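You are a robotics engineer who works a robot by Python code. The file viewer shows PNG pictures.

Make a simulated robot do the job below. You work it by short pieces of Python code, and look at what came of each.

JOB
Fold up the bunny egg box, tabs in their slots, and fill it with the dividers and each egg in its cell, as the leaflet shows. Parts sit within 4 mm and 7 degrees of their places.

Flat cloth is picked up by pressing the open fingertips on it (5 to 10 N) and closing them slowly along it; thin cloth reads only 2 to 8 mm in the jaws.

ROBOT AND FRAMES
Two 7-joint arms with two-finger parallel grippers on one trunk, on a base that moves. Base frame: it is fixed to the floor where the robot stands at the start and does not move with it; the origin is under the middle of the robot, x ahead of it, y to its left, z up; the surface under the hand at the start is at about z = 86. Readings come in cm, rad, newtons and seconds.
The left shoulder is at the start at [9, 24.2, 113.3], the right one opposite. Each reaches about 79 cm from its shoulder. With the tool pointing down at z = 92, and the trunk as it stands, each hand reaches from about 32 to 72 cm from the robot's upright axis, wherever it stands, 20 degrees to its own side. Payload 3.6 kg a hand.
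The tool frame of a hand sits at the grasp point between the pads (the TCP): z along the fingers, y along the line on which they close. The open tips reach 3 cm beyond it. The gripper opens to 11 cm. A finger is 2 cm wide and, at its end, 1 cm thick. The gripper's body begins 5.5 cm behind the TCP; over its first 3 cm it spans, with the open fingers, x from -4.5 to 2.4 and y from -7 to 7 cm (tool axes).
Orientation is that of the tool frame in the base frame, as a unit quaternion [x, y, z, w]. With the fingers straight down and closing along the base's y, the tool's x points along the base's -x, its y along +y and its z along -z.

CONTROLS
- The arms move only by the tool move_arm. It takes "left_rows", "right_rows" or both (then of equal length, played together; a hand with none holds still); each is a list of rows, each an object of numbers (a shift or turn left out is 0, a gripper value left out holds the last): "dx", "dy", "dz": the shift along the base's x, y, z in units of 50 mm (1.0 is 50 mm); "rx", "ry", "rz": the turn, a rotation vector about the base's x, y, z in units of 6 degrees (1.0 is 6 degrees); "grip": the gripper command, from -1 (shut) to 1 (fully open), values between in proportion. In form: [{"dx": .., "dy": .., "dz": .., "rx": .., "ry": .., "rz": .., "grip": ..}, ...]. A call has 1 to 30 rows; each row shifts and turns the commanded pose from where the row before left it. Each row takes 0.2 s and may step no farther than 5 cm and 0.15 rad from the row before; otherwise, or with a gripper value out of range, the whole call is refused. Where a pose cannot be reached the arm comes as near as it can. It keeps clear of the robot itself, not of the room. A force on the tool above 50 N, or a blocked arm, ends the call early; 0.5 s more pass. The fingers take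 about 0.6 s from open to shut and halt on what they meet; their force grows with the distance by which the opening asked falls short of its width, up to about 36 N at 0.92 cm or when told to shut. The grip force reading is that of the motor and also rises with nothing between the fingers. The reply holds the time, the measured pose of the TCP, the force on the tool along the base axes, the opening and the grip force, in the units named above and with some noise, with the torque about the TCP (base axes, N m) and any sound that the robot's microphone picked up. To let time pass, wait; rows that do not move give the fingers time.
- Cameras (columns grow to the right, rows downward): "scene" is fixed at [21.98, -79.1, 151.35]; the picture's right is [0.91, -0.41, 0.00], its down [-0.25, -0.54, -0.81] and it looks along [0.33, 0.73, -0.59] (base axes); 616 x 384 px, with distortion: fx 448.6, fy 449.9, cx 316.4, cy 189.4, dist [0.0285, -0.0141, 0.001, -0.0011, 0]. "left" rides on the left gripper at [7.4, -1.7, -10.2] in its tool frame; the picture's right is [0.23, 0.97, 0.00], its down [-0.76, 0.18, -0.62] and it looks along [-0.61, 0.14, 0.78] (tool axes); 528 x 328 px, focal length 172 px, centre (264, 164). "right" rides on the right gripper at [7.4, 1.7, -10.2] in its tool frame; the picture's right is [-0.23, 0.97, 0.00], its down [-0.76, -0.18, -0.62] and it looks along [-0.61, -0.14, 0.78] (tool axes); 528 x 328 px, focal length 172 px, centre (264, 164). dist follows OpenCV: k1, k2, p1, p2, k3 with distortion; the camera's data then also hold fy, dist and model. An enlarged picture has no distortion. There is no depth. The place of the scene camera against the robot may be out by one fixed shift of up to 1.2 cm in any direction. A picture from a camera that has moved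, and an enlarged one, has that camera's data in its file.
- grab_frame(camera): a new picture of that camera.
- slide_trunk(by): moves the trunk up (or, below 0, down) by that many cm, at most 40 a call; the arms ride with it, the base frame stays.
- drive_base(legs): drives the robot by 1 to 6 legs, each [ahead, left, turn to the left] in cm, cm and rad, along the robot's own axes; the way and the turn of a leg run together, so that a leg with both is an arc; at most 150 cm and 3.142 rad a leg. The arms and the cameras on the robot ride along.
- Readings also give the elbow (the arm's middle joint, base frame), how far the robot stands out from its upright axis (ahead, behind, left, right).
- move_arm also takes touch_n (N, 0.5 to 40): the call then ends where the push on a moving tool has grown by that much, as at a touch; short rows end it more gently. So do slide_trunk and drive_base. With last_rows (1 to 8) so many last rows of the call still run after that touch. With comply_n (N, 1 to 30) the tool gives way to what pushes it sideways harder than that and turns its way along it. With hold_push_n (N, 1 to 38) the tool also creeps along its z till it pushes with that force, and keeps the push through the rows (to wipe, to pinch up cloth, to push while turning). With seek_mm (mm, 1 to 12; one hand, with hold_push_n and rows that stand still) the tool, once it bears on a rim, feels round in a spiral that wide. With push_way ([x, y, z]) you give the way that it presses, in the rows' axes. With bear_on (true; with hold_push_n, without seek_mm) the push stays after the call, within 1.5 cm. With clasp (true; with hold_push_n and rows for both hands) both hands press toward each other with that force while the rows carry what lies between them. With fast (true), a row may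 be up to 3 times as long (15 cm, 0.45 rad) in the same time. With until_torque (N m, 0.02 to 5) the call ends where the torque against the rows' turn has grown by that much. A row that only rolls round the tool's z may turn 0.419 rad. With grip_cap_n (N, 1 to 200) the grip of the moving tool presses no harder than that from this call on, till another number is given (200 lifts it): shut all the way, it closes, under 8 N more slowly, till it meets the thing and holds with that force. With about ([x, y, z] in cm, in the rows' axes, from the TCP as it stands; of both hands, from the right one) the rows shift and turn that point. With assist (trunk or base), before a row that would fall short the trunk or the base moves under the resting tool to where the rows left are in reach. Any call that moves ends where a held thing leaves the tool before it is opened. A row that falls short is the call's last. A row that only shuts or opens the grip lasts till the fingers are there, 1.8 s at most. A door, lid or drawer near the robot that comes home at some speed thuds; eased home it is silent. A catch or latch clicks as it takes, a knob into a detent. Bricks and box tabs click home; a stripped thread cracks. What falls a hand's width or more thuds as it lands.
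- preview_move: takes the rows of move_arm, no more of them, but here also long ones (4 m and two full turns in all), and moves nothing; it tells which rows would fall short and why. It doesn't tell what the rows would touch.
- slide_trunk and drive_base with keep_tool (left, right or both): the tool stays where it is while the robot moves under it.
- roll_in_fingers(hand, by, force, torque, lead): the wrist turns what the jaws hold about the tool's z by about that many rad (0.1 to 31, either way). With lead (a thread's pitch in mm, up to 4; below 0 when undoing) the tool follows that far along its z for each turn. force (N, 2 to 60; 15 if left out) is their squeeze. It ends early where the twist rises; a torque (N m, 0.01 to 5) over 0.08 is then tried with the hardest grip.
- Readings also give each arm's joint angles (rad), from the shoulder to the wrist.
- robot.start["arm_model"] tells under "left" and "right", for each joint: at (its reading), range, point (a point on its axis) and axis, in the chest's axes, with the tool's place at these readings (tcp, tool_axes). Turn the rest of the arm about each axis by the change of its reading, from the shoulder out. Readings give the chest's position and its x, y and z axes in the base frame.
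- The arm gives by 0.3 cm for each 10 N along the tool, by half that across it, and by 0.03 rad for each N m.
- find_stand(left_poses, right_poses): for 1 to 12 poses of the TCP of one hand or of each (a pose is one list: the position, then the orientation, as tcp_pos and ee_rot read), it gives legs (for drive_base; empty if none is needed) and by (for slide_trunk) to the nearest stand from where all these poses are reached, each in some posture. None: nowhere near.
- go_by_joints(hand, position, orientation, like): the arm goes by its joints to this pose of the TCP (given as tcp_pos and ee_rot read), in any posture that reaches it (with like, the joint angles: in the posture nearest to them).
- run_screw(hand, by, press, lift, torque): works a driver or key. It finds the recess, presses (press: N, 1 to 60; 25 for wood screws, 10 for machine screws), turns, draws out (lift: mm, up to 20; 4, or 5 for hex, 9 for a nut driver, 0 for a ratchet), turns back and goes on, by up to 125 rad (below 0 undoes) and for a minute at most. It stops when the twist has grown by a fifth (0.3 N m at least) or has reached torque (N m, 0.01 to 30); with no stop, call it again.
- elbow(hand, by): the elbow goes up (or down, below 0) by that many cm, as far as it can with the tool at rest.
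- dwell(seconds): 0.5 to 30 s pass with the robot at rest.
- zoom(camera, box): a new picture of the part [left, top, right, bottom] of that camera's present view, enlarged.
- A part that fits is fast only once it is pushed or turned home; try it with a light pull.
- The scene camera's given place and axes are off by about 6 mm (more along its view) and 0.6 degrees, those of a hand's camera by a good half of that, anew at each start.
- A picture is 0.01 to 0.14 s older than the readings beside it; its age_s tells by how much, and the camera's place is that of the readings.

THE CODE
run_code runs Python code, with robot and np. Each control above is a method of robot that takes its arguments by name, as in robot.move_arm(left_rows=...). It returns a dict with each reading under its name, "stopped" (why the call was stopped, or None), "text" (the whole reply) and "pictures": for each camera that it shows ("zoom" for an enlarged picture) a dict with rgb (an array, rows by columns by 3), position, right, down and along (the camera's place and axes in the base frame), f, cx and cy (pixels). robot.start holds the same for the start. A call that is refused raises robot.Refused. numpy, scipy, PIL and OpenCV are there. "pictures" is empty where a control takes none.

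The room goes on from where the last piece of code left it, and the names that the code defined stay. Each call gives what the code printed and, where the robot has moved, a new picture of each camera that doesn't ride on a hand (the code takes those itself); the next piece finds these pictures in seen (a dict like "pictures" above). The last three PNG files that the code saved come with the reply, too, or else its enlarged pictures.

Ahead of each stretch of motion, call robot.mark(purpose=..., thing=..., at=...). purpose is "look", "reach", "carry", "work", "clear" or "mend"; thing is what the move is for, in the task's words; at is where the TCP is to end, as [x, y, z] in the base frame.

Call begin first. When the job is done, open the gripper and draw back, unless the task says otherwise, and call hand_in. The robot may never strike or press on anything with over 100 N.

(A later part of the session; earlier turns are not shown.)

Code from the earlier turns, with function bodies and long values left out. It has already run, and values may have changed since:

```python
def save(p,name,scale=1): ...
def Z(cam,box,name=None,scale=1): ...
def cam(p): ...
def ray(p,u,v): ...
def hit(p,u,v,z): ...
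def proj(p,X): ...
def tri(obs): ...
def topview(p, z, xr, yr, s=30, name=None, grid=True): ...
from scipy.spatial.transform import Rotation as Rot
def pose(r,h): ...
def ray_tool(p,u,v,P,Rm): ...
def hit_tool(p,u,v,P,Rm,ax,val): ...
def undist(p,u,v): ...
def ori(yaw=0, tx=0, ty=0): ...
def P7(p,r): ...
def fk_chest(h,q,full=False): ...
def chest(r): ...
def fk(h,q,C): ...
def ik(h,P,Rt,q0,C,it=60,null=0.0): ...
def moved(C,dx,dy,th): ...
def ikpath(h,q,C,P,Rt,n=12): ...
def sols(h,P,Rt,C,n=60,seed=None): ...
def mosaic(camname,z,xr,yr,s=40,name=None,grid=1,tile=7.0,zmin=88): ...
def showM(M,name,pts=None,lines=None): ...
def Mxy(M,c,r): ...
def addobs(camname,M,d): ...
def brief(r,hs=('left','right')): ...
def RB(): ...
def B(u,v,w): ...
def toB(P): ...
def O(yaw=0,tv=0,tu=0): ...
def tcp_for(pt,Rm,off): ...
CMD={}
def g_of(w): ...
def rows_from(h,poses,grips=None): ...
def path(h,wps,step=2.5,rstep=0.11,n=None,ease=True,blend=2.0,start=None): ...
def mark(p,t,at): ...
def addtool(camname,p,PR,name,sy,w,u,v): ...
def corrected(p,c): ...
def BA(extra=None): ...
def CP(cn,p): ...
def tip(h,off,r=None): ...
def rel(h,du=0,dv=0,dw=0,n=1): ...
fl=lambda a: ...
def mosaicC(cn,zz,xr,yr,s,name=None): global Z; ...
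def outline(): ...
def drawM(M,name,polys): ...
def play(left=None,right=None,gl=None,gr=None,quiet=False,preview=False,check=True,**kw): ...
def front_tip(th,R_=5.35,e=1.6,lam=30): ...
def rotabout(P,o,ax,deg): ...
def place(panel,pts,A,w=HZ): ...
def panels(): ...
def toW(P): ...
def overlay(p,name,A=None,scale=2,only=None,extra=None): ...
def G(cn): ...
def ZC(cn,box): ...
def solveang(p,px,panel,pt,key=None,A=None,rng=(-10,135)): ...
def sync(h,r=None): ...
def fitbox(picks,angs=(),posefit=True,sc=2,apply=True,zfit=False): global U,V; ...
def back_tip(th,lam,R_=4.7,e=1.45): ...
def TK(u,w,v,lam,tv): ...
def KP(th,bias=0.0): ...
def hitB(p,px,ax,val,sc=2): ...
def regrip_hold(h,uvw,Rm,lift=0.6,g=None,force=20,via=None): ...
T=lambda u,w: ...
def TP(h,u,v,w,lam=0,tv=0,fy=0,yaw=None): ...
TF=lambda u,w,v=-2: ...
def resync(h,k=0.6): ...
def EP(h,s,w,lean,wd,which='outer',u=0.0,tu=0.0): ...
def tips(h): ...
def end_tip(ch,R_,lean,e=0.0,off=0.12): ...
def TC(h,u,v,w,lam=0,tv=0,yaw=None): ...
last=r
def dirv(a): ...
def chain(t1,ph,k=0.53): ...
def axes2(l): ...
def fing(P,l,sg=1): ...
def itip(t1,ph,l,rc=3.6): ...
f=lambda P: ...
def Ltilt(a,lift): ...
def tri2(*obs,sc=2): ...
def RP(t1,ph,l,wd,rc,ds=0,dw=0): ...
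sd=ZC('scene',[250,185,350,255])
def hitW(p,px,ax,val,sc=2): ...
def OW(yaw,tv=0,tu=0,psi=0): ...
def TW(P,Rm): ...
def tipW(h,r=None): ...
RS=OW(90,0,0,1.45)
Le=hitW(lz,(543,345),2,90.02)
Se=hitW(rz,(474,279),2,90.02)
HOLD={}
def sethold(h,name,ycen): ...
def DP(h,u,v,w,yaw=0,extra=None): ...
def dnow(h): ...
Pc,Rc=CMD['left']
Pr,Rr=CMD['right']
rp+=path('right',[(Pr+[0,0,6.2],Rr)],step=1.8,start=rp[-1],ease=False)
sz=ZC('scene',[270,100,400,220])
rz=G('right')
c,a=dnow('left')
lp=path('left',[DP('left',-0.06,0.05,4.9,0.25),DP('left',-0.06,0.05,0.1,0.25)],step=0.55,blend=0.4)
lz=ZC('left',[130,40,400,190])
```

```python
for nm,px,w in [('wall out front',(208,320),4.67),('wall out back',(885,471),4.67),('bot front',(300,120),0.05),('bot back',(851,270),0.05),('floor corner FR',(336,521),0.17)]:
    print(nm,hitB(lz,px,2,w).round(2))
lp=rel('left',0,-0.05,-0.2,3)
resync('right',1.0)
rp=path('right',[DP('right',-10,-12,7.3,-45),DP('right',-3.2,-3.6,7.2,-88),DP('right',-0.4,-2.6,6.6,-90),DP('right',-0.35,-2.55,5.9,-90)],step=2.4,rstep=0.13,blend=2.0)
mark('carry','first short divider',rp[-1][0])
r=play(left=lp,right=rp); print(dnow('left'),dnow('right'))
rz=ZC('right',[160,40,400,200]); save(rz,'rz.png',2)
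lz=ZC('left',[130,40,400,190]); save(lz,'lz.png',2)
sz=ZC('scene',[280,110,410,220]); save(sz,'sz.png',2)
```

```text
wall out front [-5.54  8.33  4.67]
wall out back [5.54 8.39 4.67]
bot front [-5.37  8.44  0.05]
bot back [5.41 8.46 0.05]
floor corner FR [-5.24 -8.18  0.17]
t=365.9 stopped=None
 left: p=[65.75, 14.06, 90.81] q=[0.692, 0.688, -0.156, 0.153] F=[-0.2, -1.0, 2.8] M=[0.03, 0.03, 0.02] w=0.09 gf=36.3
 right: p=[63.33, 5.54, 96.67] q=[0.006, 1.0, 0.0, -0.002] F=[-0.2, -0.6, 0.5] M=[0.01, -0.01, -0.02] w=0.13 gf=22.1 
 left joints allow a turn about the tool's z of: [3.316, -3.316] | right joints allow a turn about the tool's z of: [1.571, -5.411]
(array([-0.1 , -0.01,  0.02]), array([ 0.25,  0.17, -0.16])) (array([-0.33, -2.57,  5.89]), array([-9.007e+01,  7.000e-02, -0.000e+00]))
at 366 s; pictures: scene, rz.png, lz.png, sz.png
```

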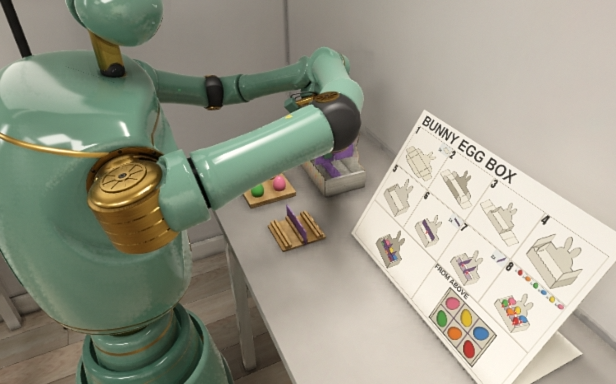

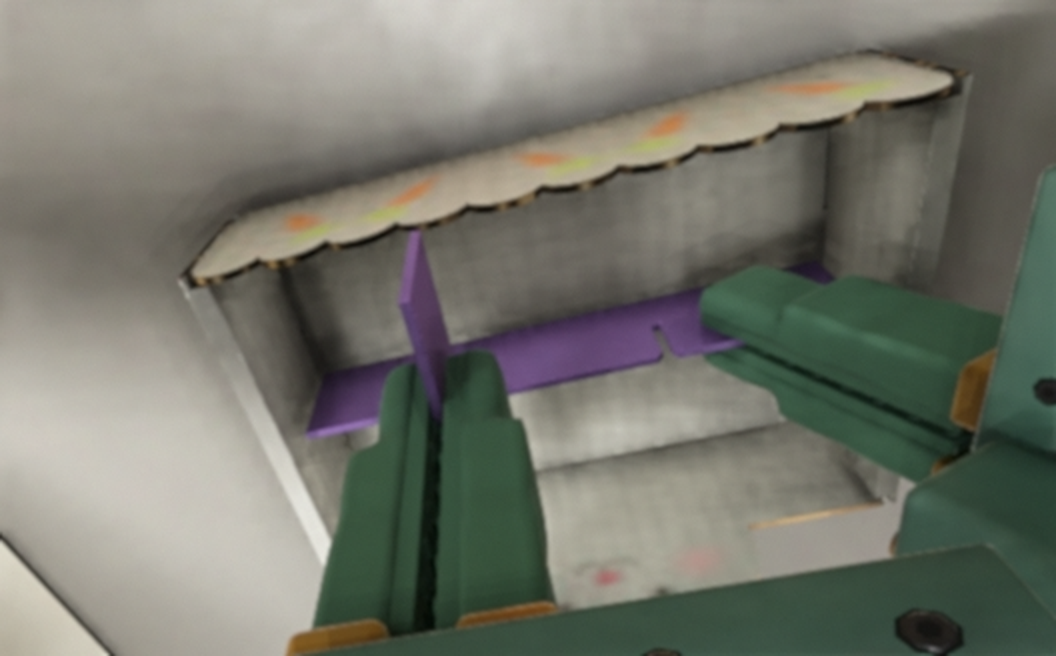

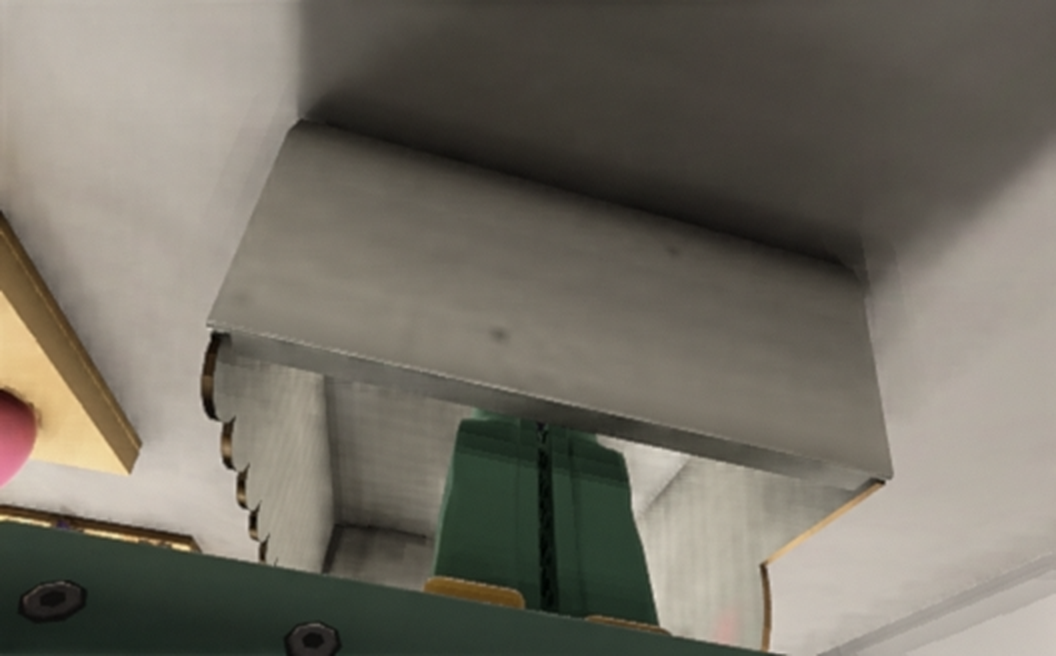

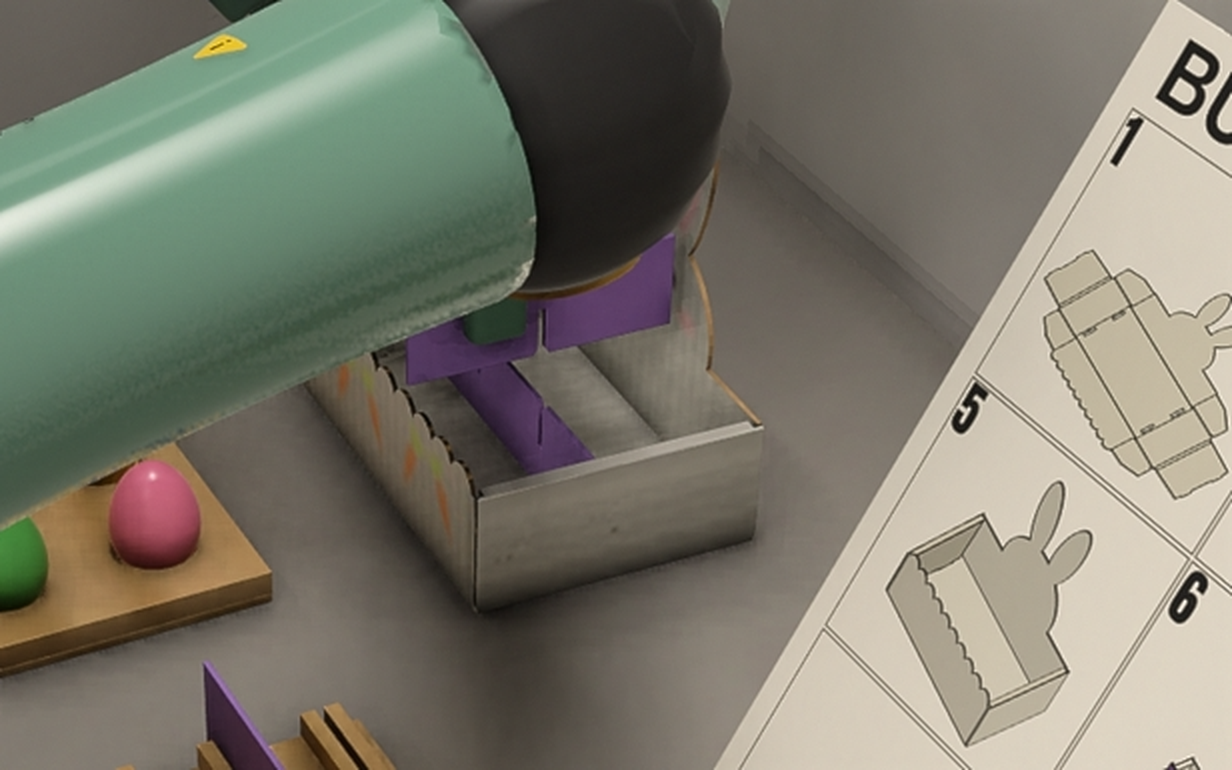

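```python
c,a=dnow('right')
print('short front bot',hitB(rz,(417,231),2,c[2]).round(2),'top',hitB(rz,(404,305),2,c[2]+3.58).round(2))
for nm,px,w in [('L right top',(308,434),3.75),('L right bot',(325,376),0.17),('L left bot',(818,263),0.17),('slotL a',(660,359),3.75),('slotL b',(679,355),3.75),('slotL bot',(657,327),1.75),('L top mid',(520,391),3.75),
   ('wall R front',(181,281),4.67),('wall L front',(968,76),4.67),('wall L back',(899,500),4.67),('floor back',(540,471),0.17),('floor back2',(775,424),0.17),('floor left',(827,150),0.17),('floor right',(297,300),0.17),('scallop',(500,204),5.35),('scallop2',(735,146),5.35),('back top',(820,514),4.7)]:
    print(nm,hitB(rz,px,2,w).round(2))
s2=ZC('scene',[312,145,372,190]); save(s2,'s2.png',2)
r2=ZC('right',[225,85,345,160]); save(r2,'r2.png',2)
```

```text
short front bot [-5.54 -2.57  5.89] top [-5.46 -2.63  9.47]
L right top [-0.23 -7.47  3.75]
L right bot [-0.18 -7.56  0.17]
L left bot [-0.23  7.83  0.17]
slotL a [-0.22  2.48  3.75]
slotL b [-0.22  2.98  3.75]
slotL bot [-0.13  2.82  1.75]
L top mid [-0.15 -1.31  3.75]
wall R front [-5.41 -8.41  4.67]
wall L front [-5.48  8.62  4.67]
wall L back [5.47 8.77 4.67]
floor back [ 5.25 -1.39  0.17]
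floor back2 [5.2  6.78 0.17]
floor left [-3.33  7.85  0.17]
floor right [-2.81 -7.47  0.17]
scallop [-5.51 -0.81  5.35]
scallop2 [-5.47  3.96  5.35]
back top [5.45 6.56 4.7 ]
at 366 s; pictures: s2.png, r2.png
```

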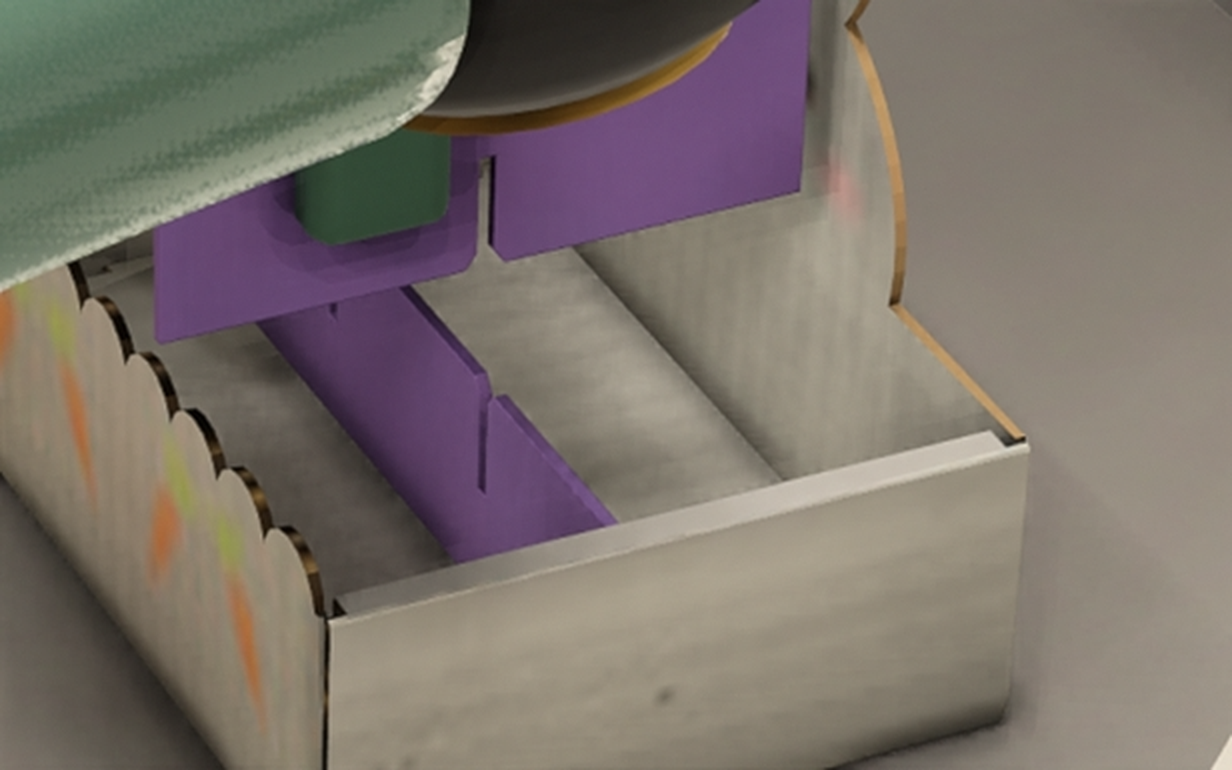

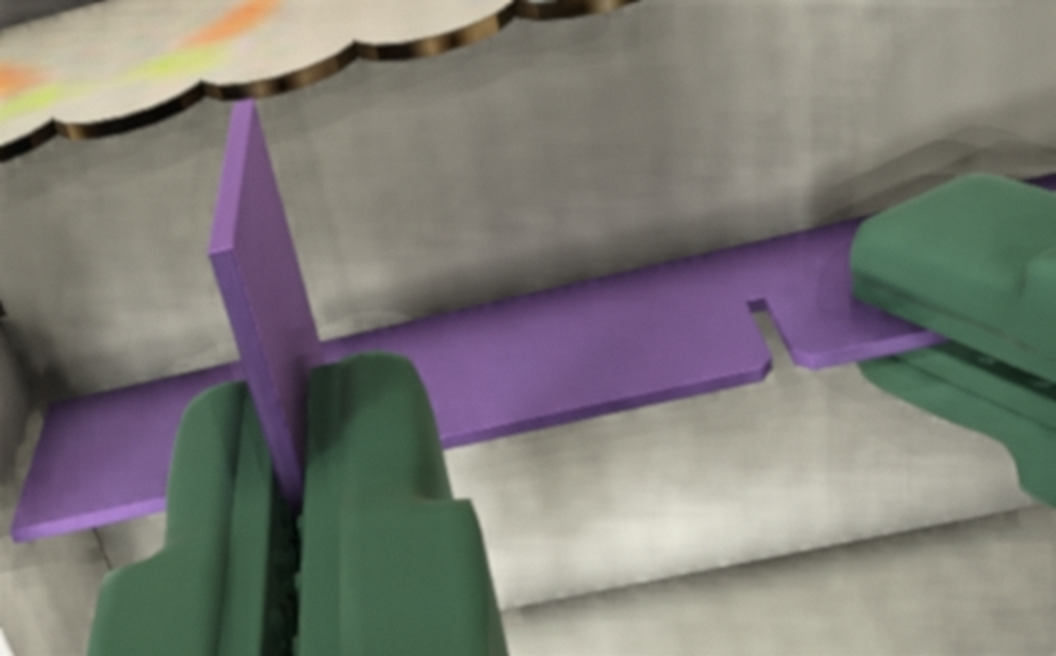

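```python
a1=hitB(s2,(486,262),1,-2.6); a2=hitB(s2,(491,388),0,-0.13); print('scene short slot',a1.round(2),'long slot',a2.round(2))
print('by height',hitB(s2,(486,262),2,5.89).round(2),hitB(s2,(491,388),2,3.75).round(2))
print('short ends',hitB(s2,(160,342),1,-2.7).round(2),hitB(s2,(800,190),1,-2.7).round(2))
print('long slots',hitB(s2,(483,490),0,-0.24).round(2),hitB(s2,(334,317),0,-0.24).round(2))
print('r2 slot',hitB(r2,(764,378),2,3.75).round(2),hitB(r2,(806,364),2,3.75).round(2),'end',hitB(r2,(13,537),2,3.75).round(2),'short',hitB(r2,(221,252),2,9.47).round(2),hitB(r2,(245,99),2,5.89).round(2))
```

```text
scene short slot [-0.27 -2.6   6.02] long slot [-0.13 -2.6   3.8 ]
by height [-0.19 -2.42  5.89] [-0.09 -2.52  3.75]
short ends [-5.45 -2.7   6.04] [ 4.76 -2.7   6.04]
long slots [-0.24 -2.65  2.07] [-0.24  2.61  1.99]
r2 slot [-0.13  2.46  3.75] [-0.2   2.98  3.75] end [-0.15 -7.52  3.75] short [-5.49 -2.6   9.47] [-5.55 -2.59  5.89]
at 366 s; pictures: none, as the robot has not moved
```

```python
resync('right',1.0)
rp=[DP('right',-0.15,-2.47,5.8,-90),DP('right',-0.08,-2.44,5.6,-90)]+[DP('right',-0.08,-2.44,w,-90) for w in (5.25,4.85,4.45,4.15)]
mark('carry','first short divider',DP('right',-0.08,-2.44,0.17,-90)[0])
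r=play(right=rp,touch_n=3.0); print(dnow('right'))
s2=ZC('scene',[312,145,372,190]); save(s2,'s2.png',2)
r2=ZC('right',[215,85,345,170]); save(r2,'r2.png',2)
```

```text
t=367.6 stopped=None
 left: p=[65.75, 14.06, 90.81] q=[0.692, 0.688, -0.156, 0.153] F=[-0.4, 0.3, 3.2] M=[0.05, -0.01, -0.02] w=0.09 gf=35.6
 right: p=[63.49, 5.61, 94.92] q=[0.006, 1.0, 0.0, -0.002] F=[-0.4, -0.5, 0.1] M=[0.03, -0.03, 0.0] w=0.13 gf=21.9 
 right joints allow a turn about the tool's z of: [1.571, -5.236]
(array([-0.17, -2.5 ,  4.14]), array([-9.007e+01,  7.000e-02, -0.000e+00]))
at 368 s; pictures: scene, s2.png, r2.png
```

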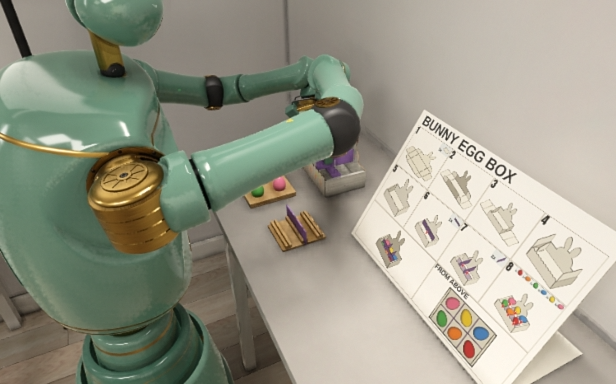

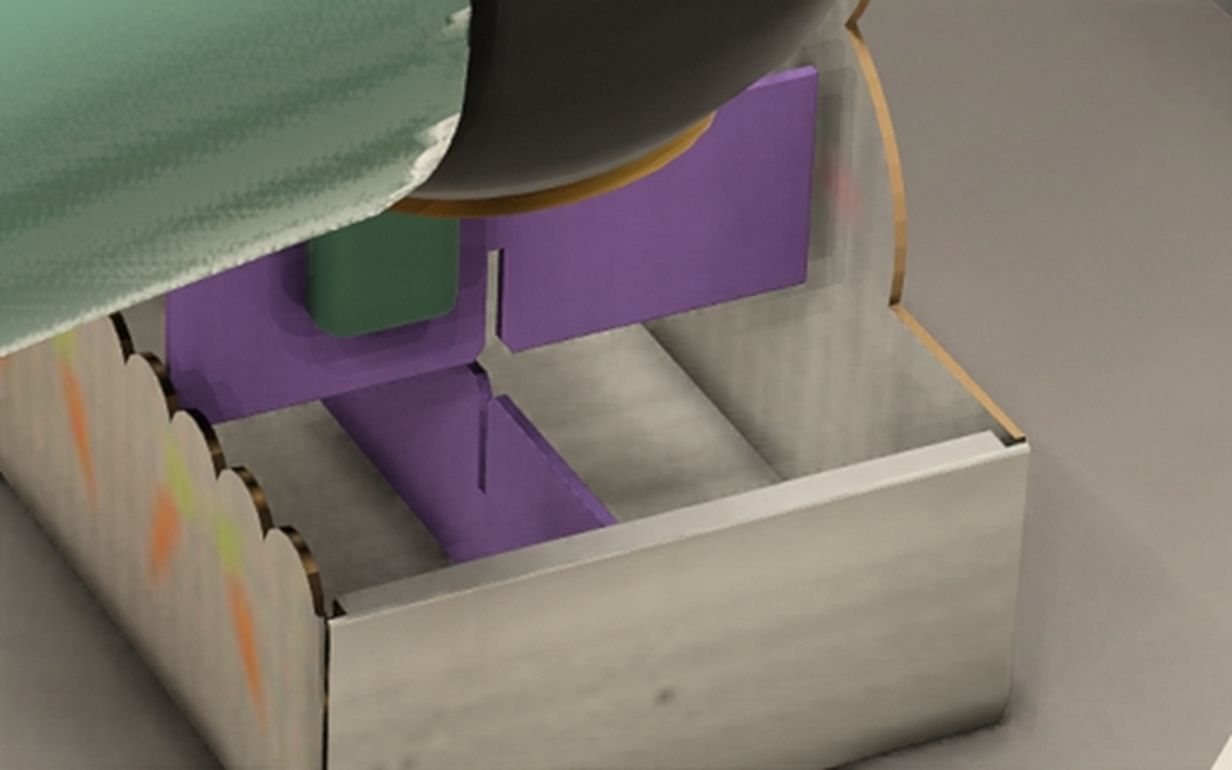

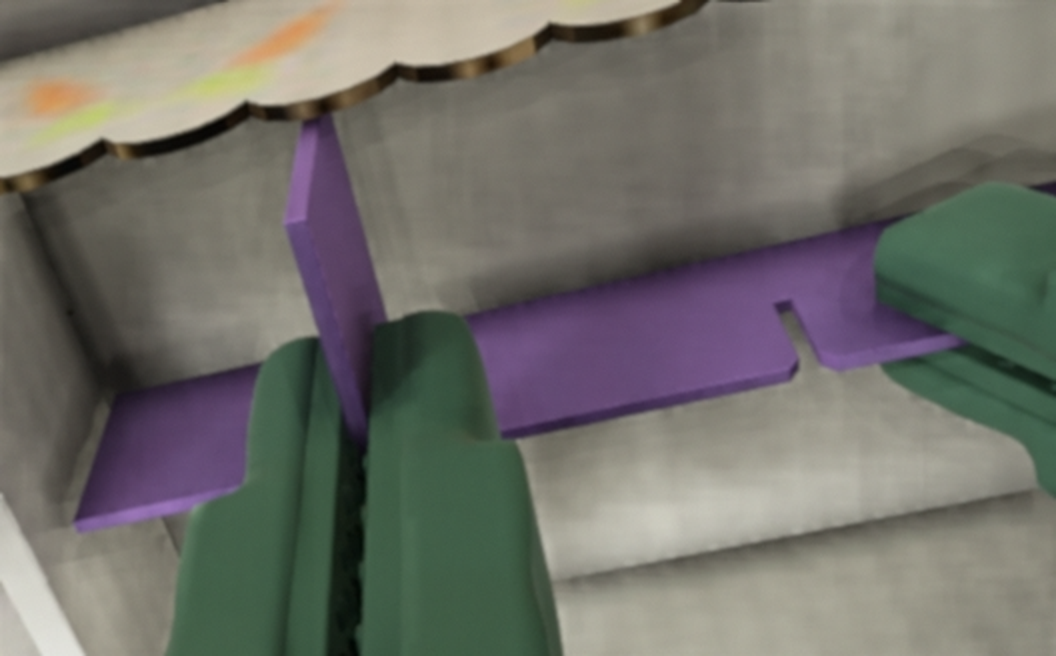

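```python
print(hitB(r2,(792,378),2,3.75).round(2),hitB(r2,(835,366),2,3.75).round(2),'end',hitB(r2,(77,527),2,3.75).round(2),'short',hitB(r2,(297,221),2,7.72).round(2))
rp=[DP('right',-0.08,-2.41,w,-90) for w in (3.9,3.6,3.25,2.85,2.45,2.1,1.8,1.5,1.15,0.8,0.5,0.25,0.08)]
r=play(right=rp,touch_n=5.0); print(dnow('right'),dnow('left'))
s2=ZC('scene',[312,145,372,190]); save(s2,'s2.png',2)
r2=ZC('right',[185,65,375,190]); save(r2,'r2.png',2)
```

```text
[-0.02  2.39  3.75] [-0.06  2.95  3.75] end [-0.02 -7.74  3.75] short [-5.17 -2.62  7.72]
t=370.5 stopped=None
 left: p=[65.75, 14.05, 90.8] q=[0.692, 0.688, -0.155, 0.153] F=[0.6, 1.3, 2.8] M=[0.12, -0.01, 0.01] w=0.09 gf=36.5
 right: p=[63.61, 5.62, 90.79] q=[0.007, 1.0, -0.001, -0.002] F=[0.3, -2.1, 1.2] M=[-0.03, -0.02, -0.01] w=0.13 gf=21.8 
 right joints allow a turn about the tool's z of: [1.745, -5.236]
(array([-0.05, -2.5 ,  0.01]), array([-9.018e+01,  7.000e-02, -1.200e-01])) (array([-0.09, -0.01, -0.  ]), array([ 0.27,  0.09, -0.08]))
at 371 s; pictures: scene, s2.png, r2.png
```

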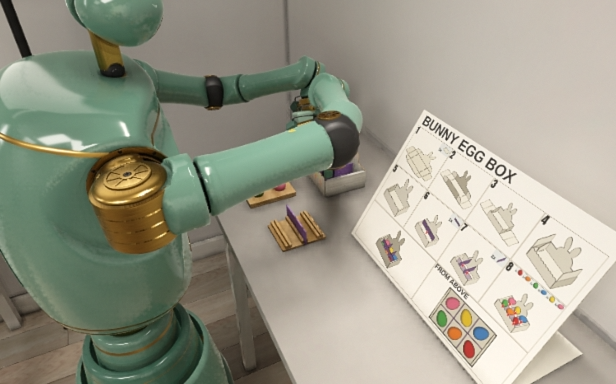

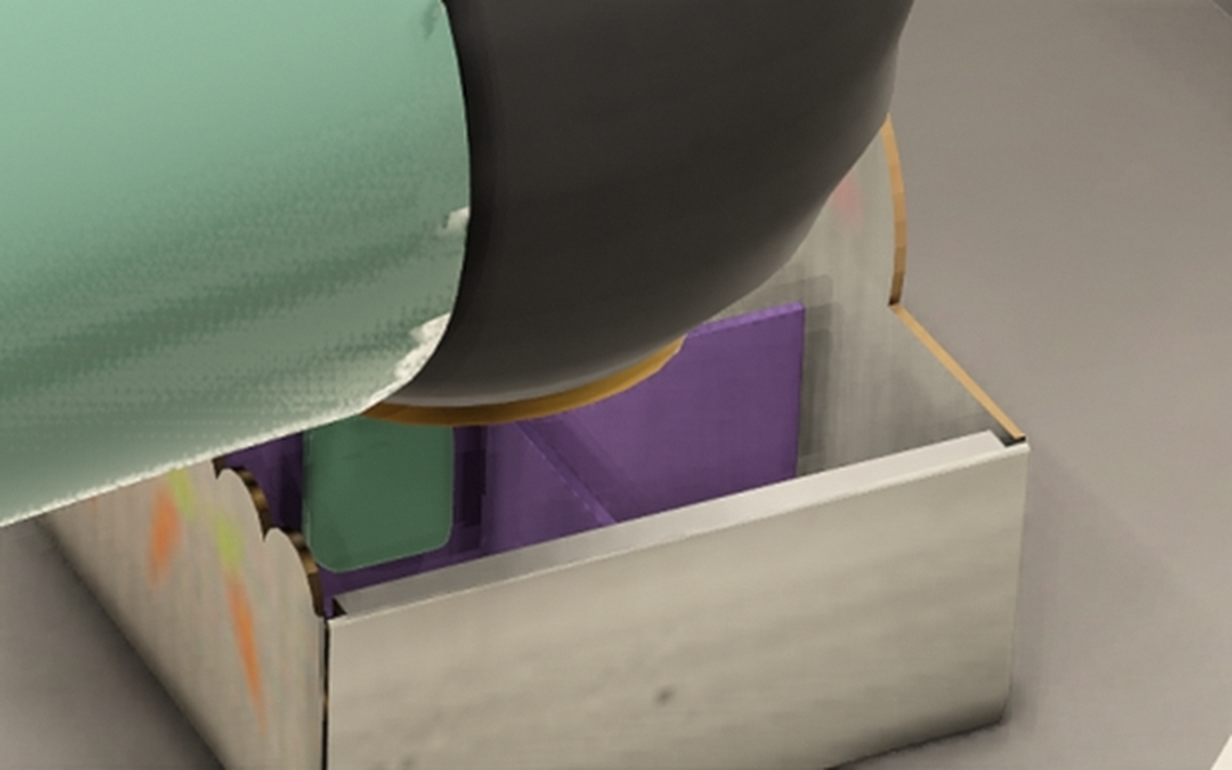

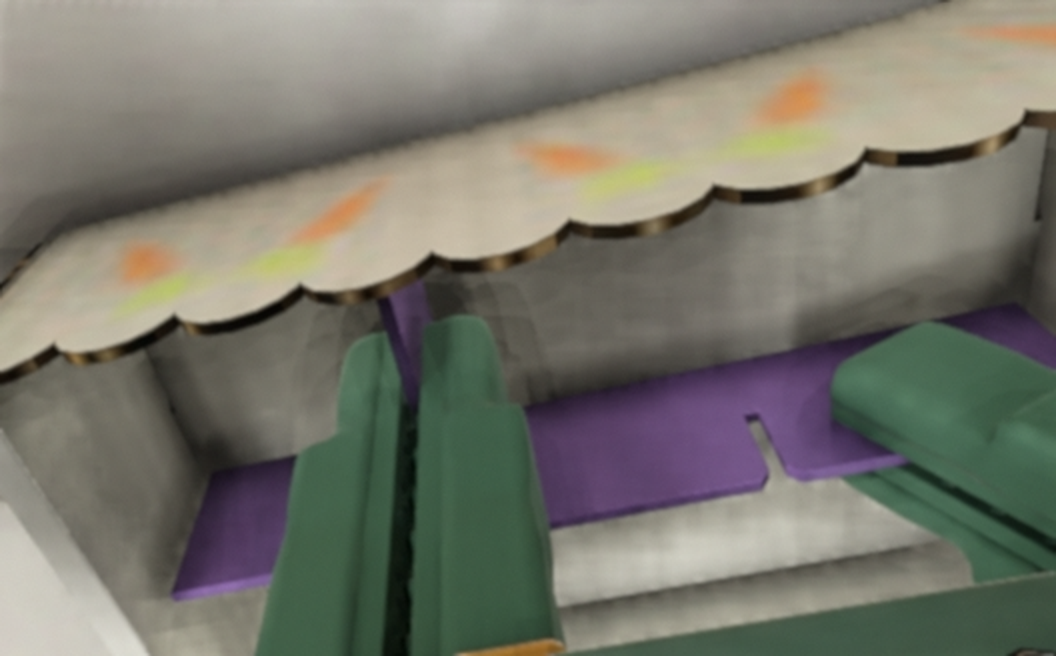

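```python
sz=ZC('scene',[270,100,400,220]); save(sz,'sz.png',2)
ge=ZC('scene',[240,165,304,215]); save(ge,'ge.png',2)
EG={}
for nm,px in dict(red=(17,424),orange=(67,495),green=(116,573),blue=(153,391),yellow=(203,461),pink=(257,535)).items():
    print(nm,hitW(sz,px,2,88.7).round(2))
b=hitW(sd,(72,259),2,85.97); print('tray corner',b.round(2),hitW(sd,(68,215),1,b[1]).round(2))
print(sz['f'],sd['f'],ge['f'])
```

```text
red [45.02 17.34 88.7 ]
orange [45.33 11.73 88.7 ]
green [45.45  6.1  88.7 ]
blue [50.75 17.45 88.7 ]
yellow [50.88 11.81 88.7 ]
pink [51.06  6.25 88.7 ]
tray corner [42.63  3.1  85.97] [42.65  3.1  87.15]
1444.6 2476.7 3466.6
at 371 s; pictures: sz.png, ge.png
```

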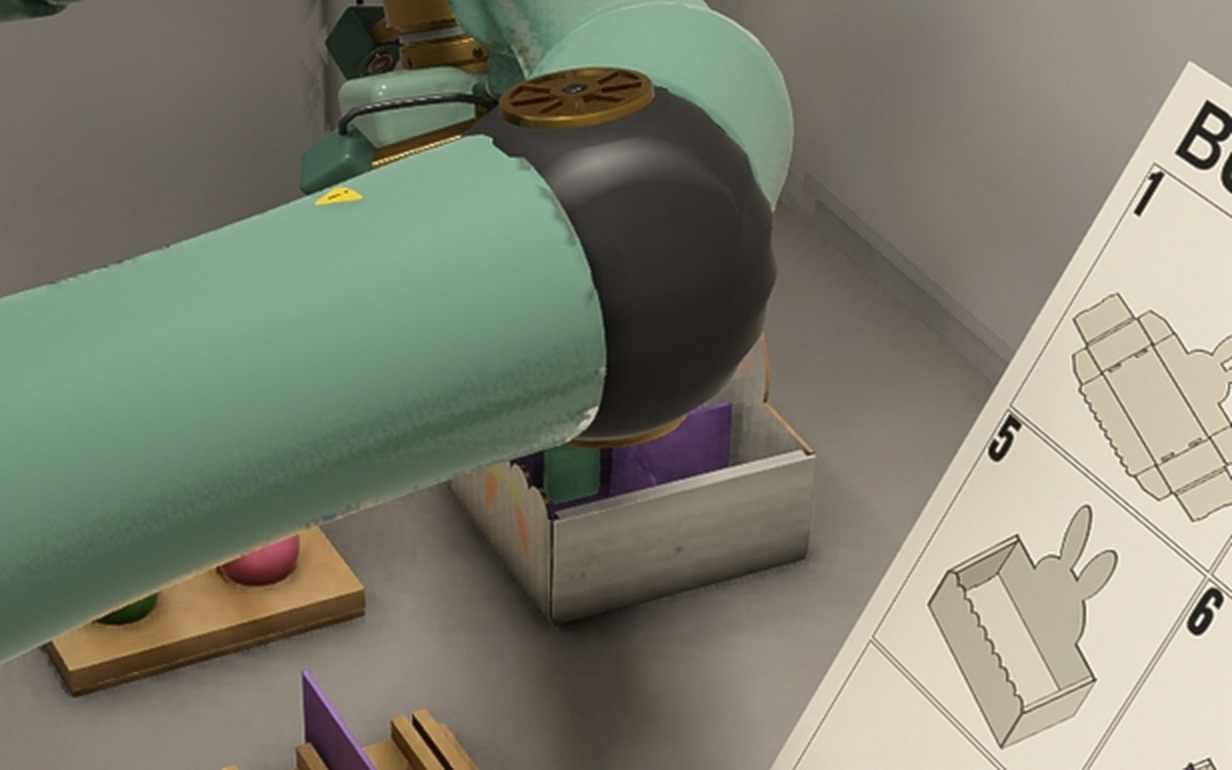

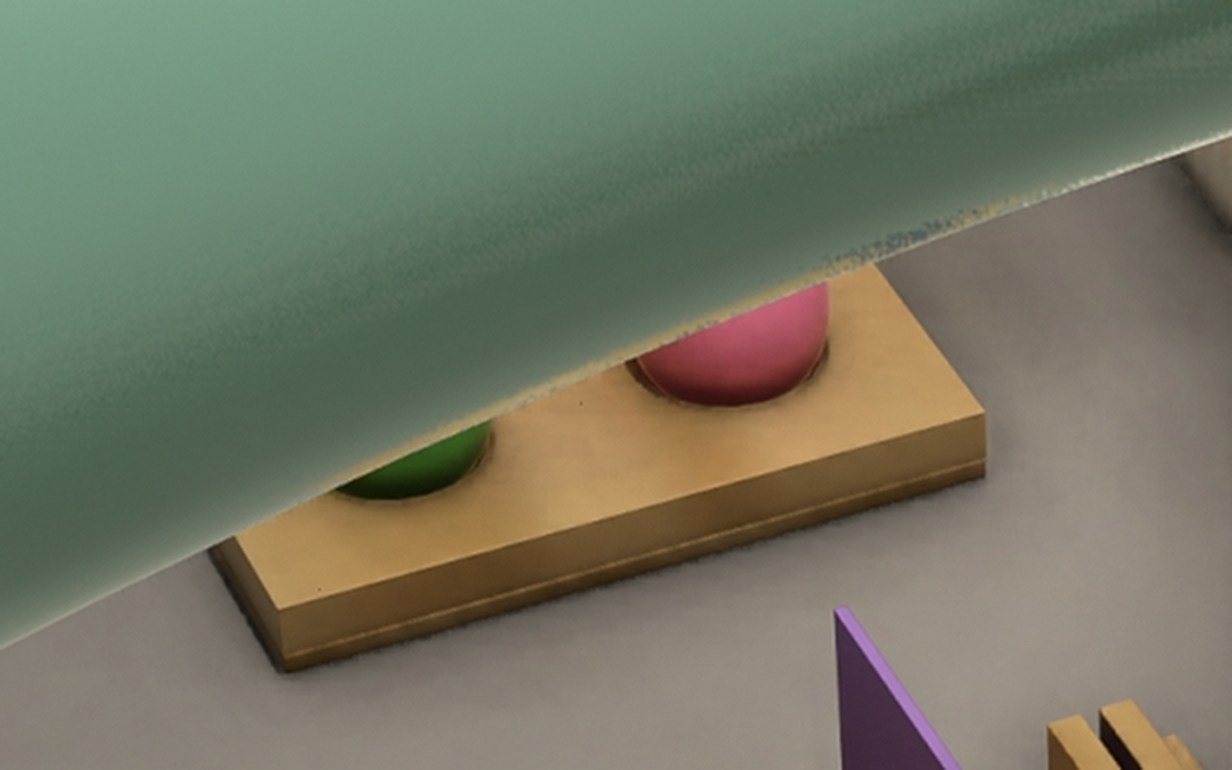

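```python
Pl,Rl=CMD['left']; Pr,Rr=CMD['right']
lp=[(Pl,Rl),(Pl+[0,0,0.05],Rl),(Pl+[0,0,0.1],Rl),(Pl+[0,0,0.6],Rl),(Pl+[0,0.1,1.8],Rl),(Pl+[0,0.4,3.4],Rl)]
rp=[(Pr,Rr),(Pr+[0,0,0.05],Rr),(Pr+[0,0,0.1],Rr),(Pr+[0,0,0.6],Rr),(Pr+[0,0,1.8],Rr),(Pr+[0,0,3.4],Rr)]
EG=dict(red=[45.12,17.76,88.15],orange=[45.43,12.1,88.15],green=[45.55,6.5,88.15],blue=[50.85,17.9,88.15],yellow=[51.0,12.2,88.15],pink=[51.2,6.65,88.15])
EG={k:np.array(v) for k,v in EG.items()}
def RE(h): return OW(-90,h,0,1.6)
ax=lambda Rm:Rm.apply([0,0,1])
pre=TW(EG['red']-3.6*ax(RE(50)),RE(50))
lp+=path('left',[(Pl+[-0.5,1.5,6.2],Rl),TW([56,21,96],RE(36)),TW([46,22.5,93],RE(48)),pre],step=2.6,rstep=0.13,blend=2.5,start=lp[-1])
s2c=np.array([49.22,-8.97])
rp+=path('right',[(Pr+[0,0,5.8],Rr),TW([57,-2,96],OW(40)),TW([50.5,-9.8,95],OW(82)),TW([49.28,-11.2,92.3],RS)],step=2.6,rstep=0.14,blend=2.5,start=rp[-1])
gl=[g_of(0.7),g_of(1.4)]+[None]*8+[g_of(4.3)]; gr=[g_of(0.7),g_of(1.4)]+[None]*8+[g_of(2.2)]
print(len(lp),len(rp))
mark('clear','dividers (let go)',lp[5][0])
play(left=lp[:6],right=rp[:6],gl=gl[:6],gr=gr[:6],quiet=True)
r2=ZC('right',[160,40,400,200]); save(r2,'r2.png',2)
mark('reach','second short divider (right hand), red egg (left hand)',rp[-1][0])
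r=play(left=lp[6:],right=rp[6:],gl=gl[6:],gr=gr[6:]); print(tipW('left'),tipW('right'))
rz=ZC('right',[200,60,320,185]); save(rz,'rz.png',2)
lz=ZC('left',[170,50,390,190]); save(lz,'lz.png',2)
```

```text
21 23
t=376.5 stopped=None
 left: p=[44.88, 22.74, 92.56] q=[0.633, 0.649, -0.295, 0.301] F=[-0.4, 0.4, 0.2] M=[0.0, 0.01, -0.04] w=4.26 gf=0.0
 right: p=[49.26, -10.96, 95.29] q=[0.716, -0.698, 0.0, -0.001] F=[1.0, 0.1, -0.2] M=[-0.02, 0.02, -0.02] w=2.13 gf=0.0 
 left joints allow a turn about the tool's z of: [3.491, -4.538] | right joints allow a turn about the tool's z of: [3.142, -4.189]
[44.92779433 20.60236342 90.53497517] [ 49.26843242 -11.12573408  92.34976853]
at 376 s; pictures: scene, r2.png, rz.png, lz.png
```

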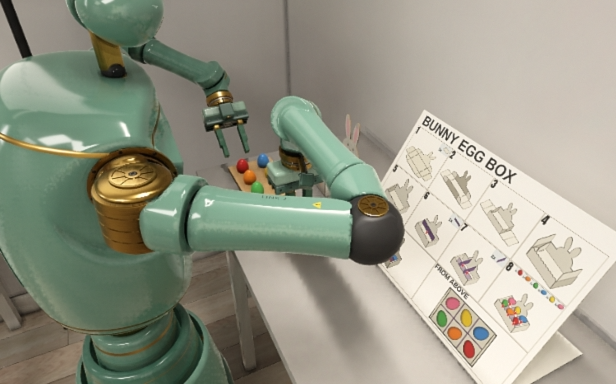

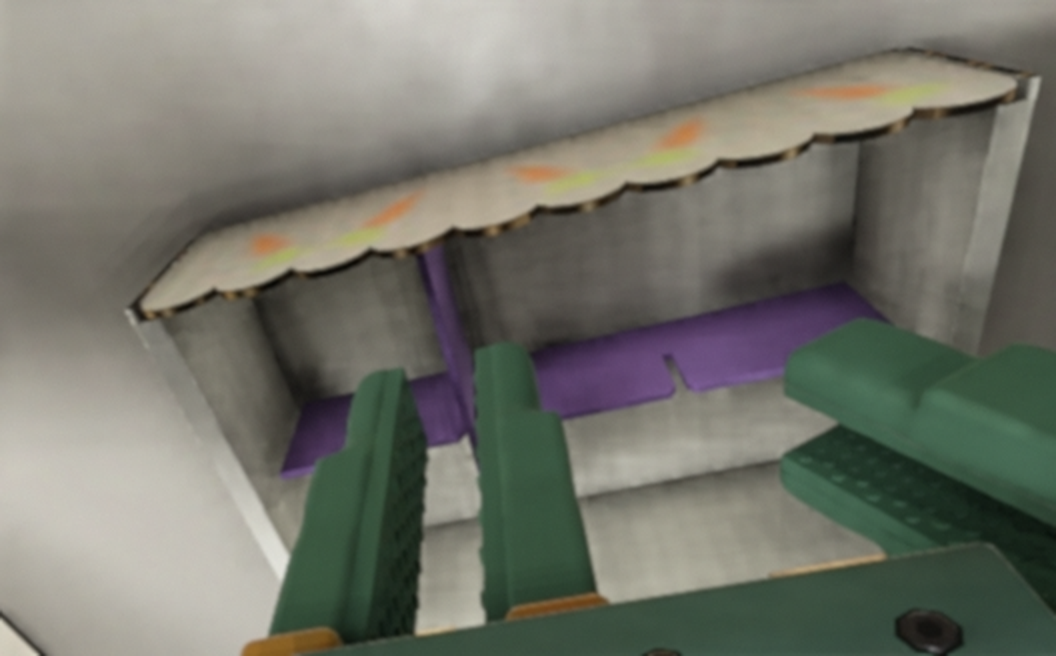

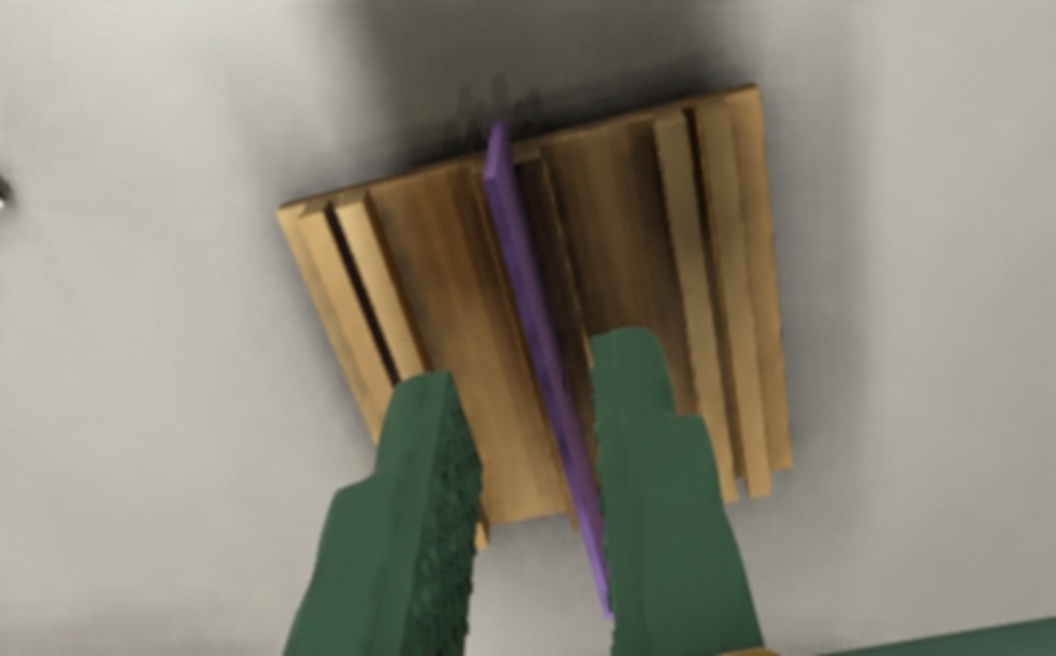

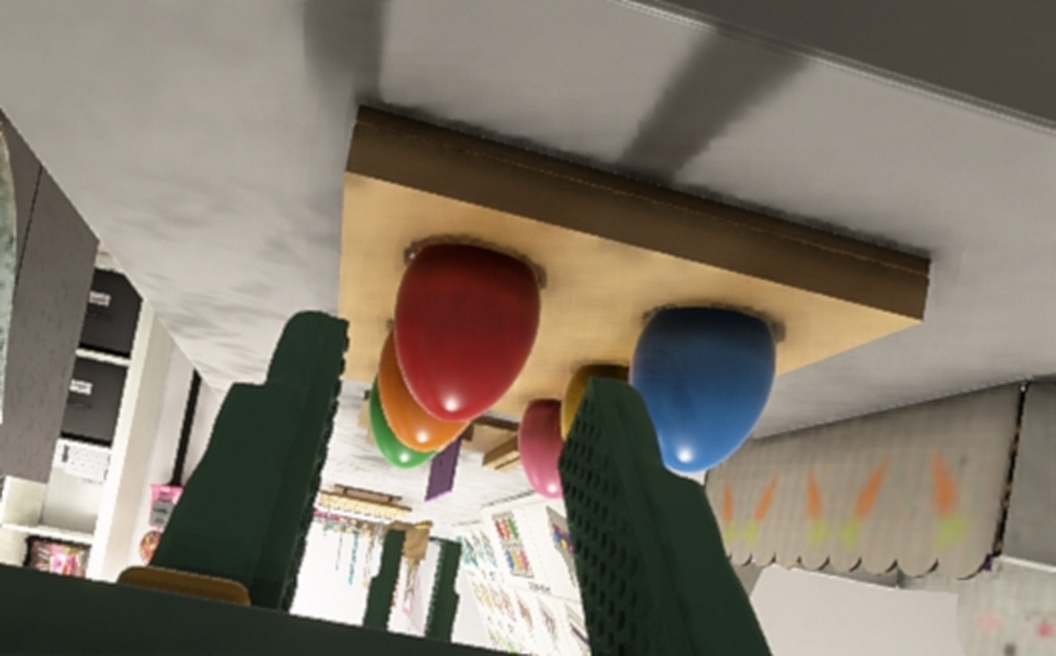

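```python
n_=hitW(rz,(491,179),2,90.02); f_=hitW(rz,(607,615),2,90.02); print(n_.round(2),f_.round(2))
xg=n_[0]+(f_[0]-n_[0])*(-11.15-n_[1])/(f_[1]-n_[1])-0.06; print(xg)
resync('right',1.0)
rp=path('right',[TW([xg,-11.17,88.3],RS)],step=1.1); N=len(rp); rp+=[rp[-1]]*4
mark('reach','second short divider',rp[-1][0])
r=play(right=rp,gr=[None]*(N-1)+[g_of(1.5),g_of(0.9),-1],grip_cap_n=25); print(tipW('right'))
rz=ZC('right',[200,60,320,185]); save(rz,'rz.png',2)
```

```text
[ 49.33 -14.04  90.02] [49.14 -3.95 90.02]
49.21382612752811
t=379.5 stopped=None
 left: p=[44.89, 22.75, 92.56] q=[0.633, 0.649, -0.295, 0.301] F=[0.5, 0.6, 0.6] M=[-0.01, 0.0, 0.02] w=4.26 gf=0.1
 right: p=[49.19, -10.96, 91.3] q=[0.716, -0.698, 0.002, -0.001] F=[3.1, 1.3, 1.0] M=[-0.02, -0.14, 0.02] w=0.14 gf=22.1 
 right joints allow a turn about the tool's z of: [2.967, -4.189]
[ 49.20685301 -11.13394368  88.360279  ]
at 380 s; pictures: scene, rz.png
```

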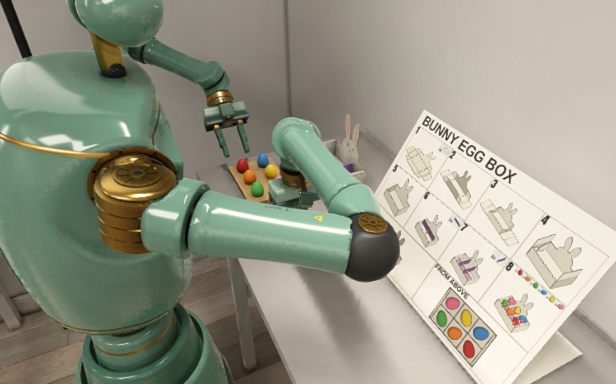

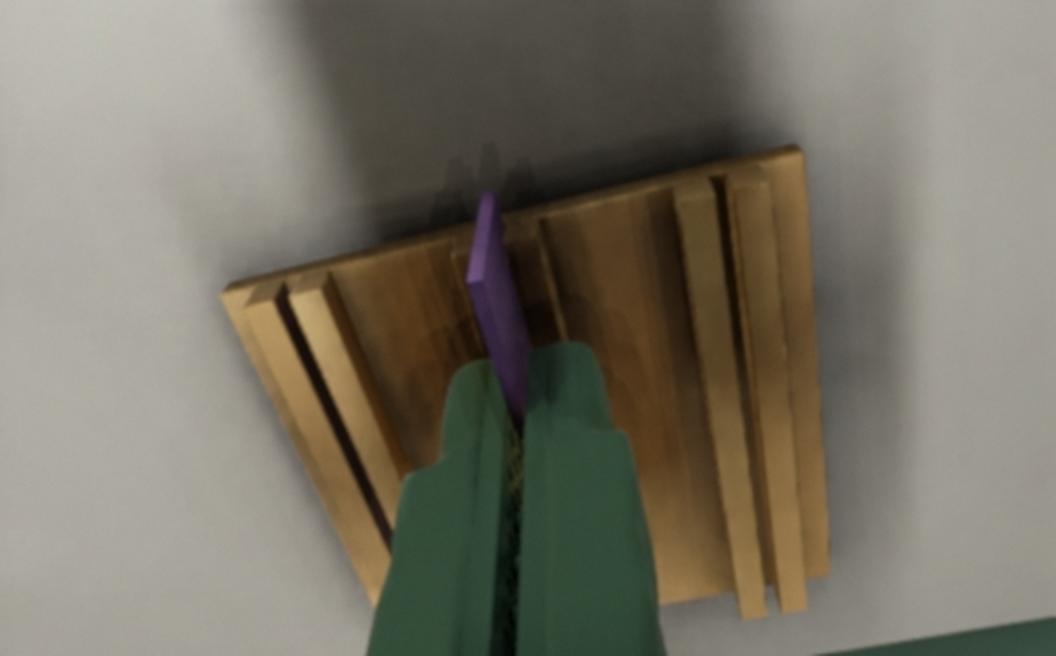

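```python
resync('right',1.0); Pr,Rr=CMD['right']
rp=[(Pr+[0.08,0,z],Rr) for z in (0.3,0.9,1.9)]
rp+=path('right',[(Pr+[0.5,0.3,6.4],Rr),DP('right',-9,-7,7.3,-45),DP('right',-3.0,1.2,7.2,-88),DP('right',-0.3,2.65,6.6,-90),DP('right',-0.15,2.7,5.75,-90)],step=2.4,rstep=0.13,blend=2.0,start=rp[-1])
mark('carry','second short divider',rp[-1][0])
r=play(right=rp); print(dnow('right'))
r2=ZC('right',[130,40,370,200]); save(r2,'r2.png',2)
s2=ZC('scene',[305,135,375,190]); save(s2,'s2.png',2)
```

```text
t=384.7 stopped=None
 left: p=[44.88, 22.74, 92.56] q=[0.633, 0.649, -0.295, 0.301] F=[0.6, 0.9, 0.1] M=[0.0, 0.02, -0.03] w=4.26 gf=0.1
 right: p=[63.76, 10.78, 96.48] q=[0.003, 1.0, 0.002, 0.001] F=[-0.5, -1.5, 0.4] M=[-0.03, -0.02, 0.02] w=0.14 gf=22.5 
 right joints allow a turn about the tool's z of: [1.571, -5.236]
(array([0.07, 2.71, 5.71]), array([-89.72,  -0.27,   0.23]))
at 385 s; pictures: scene, r2.png, s2.png
```

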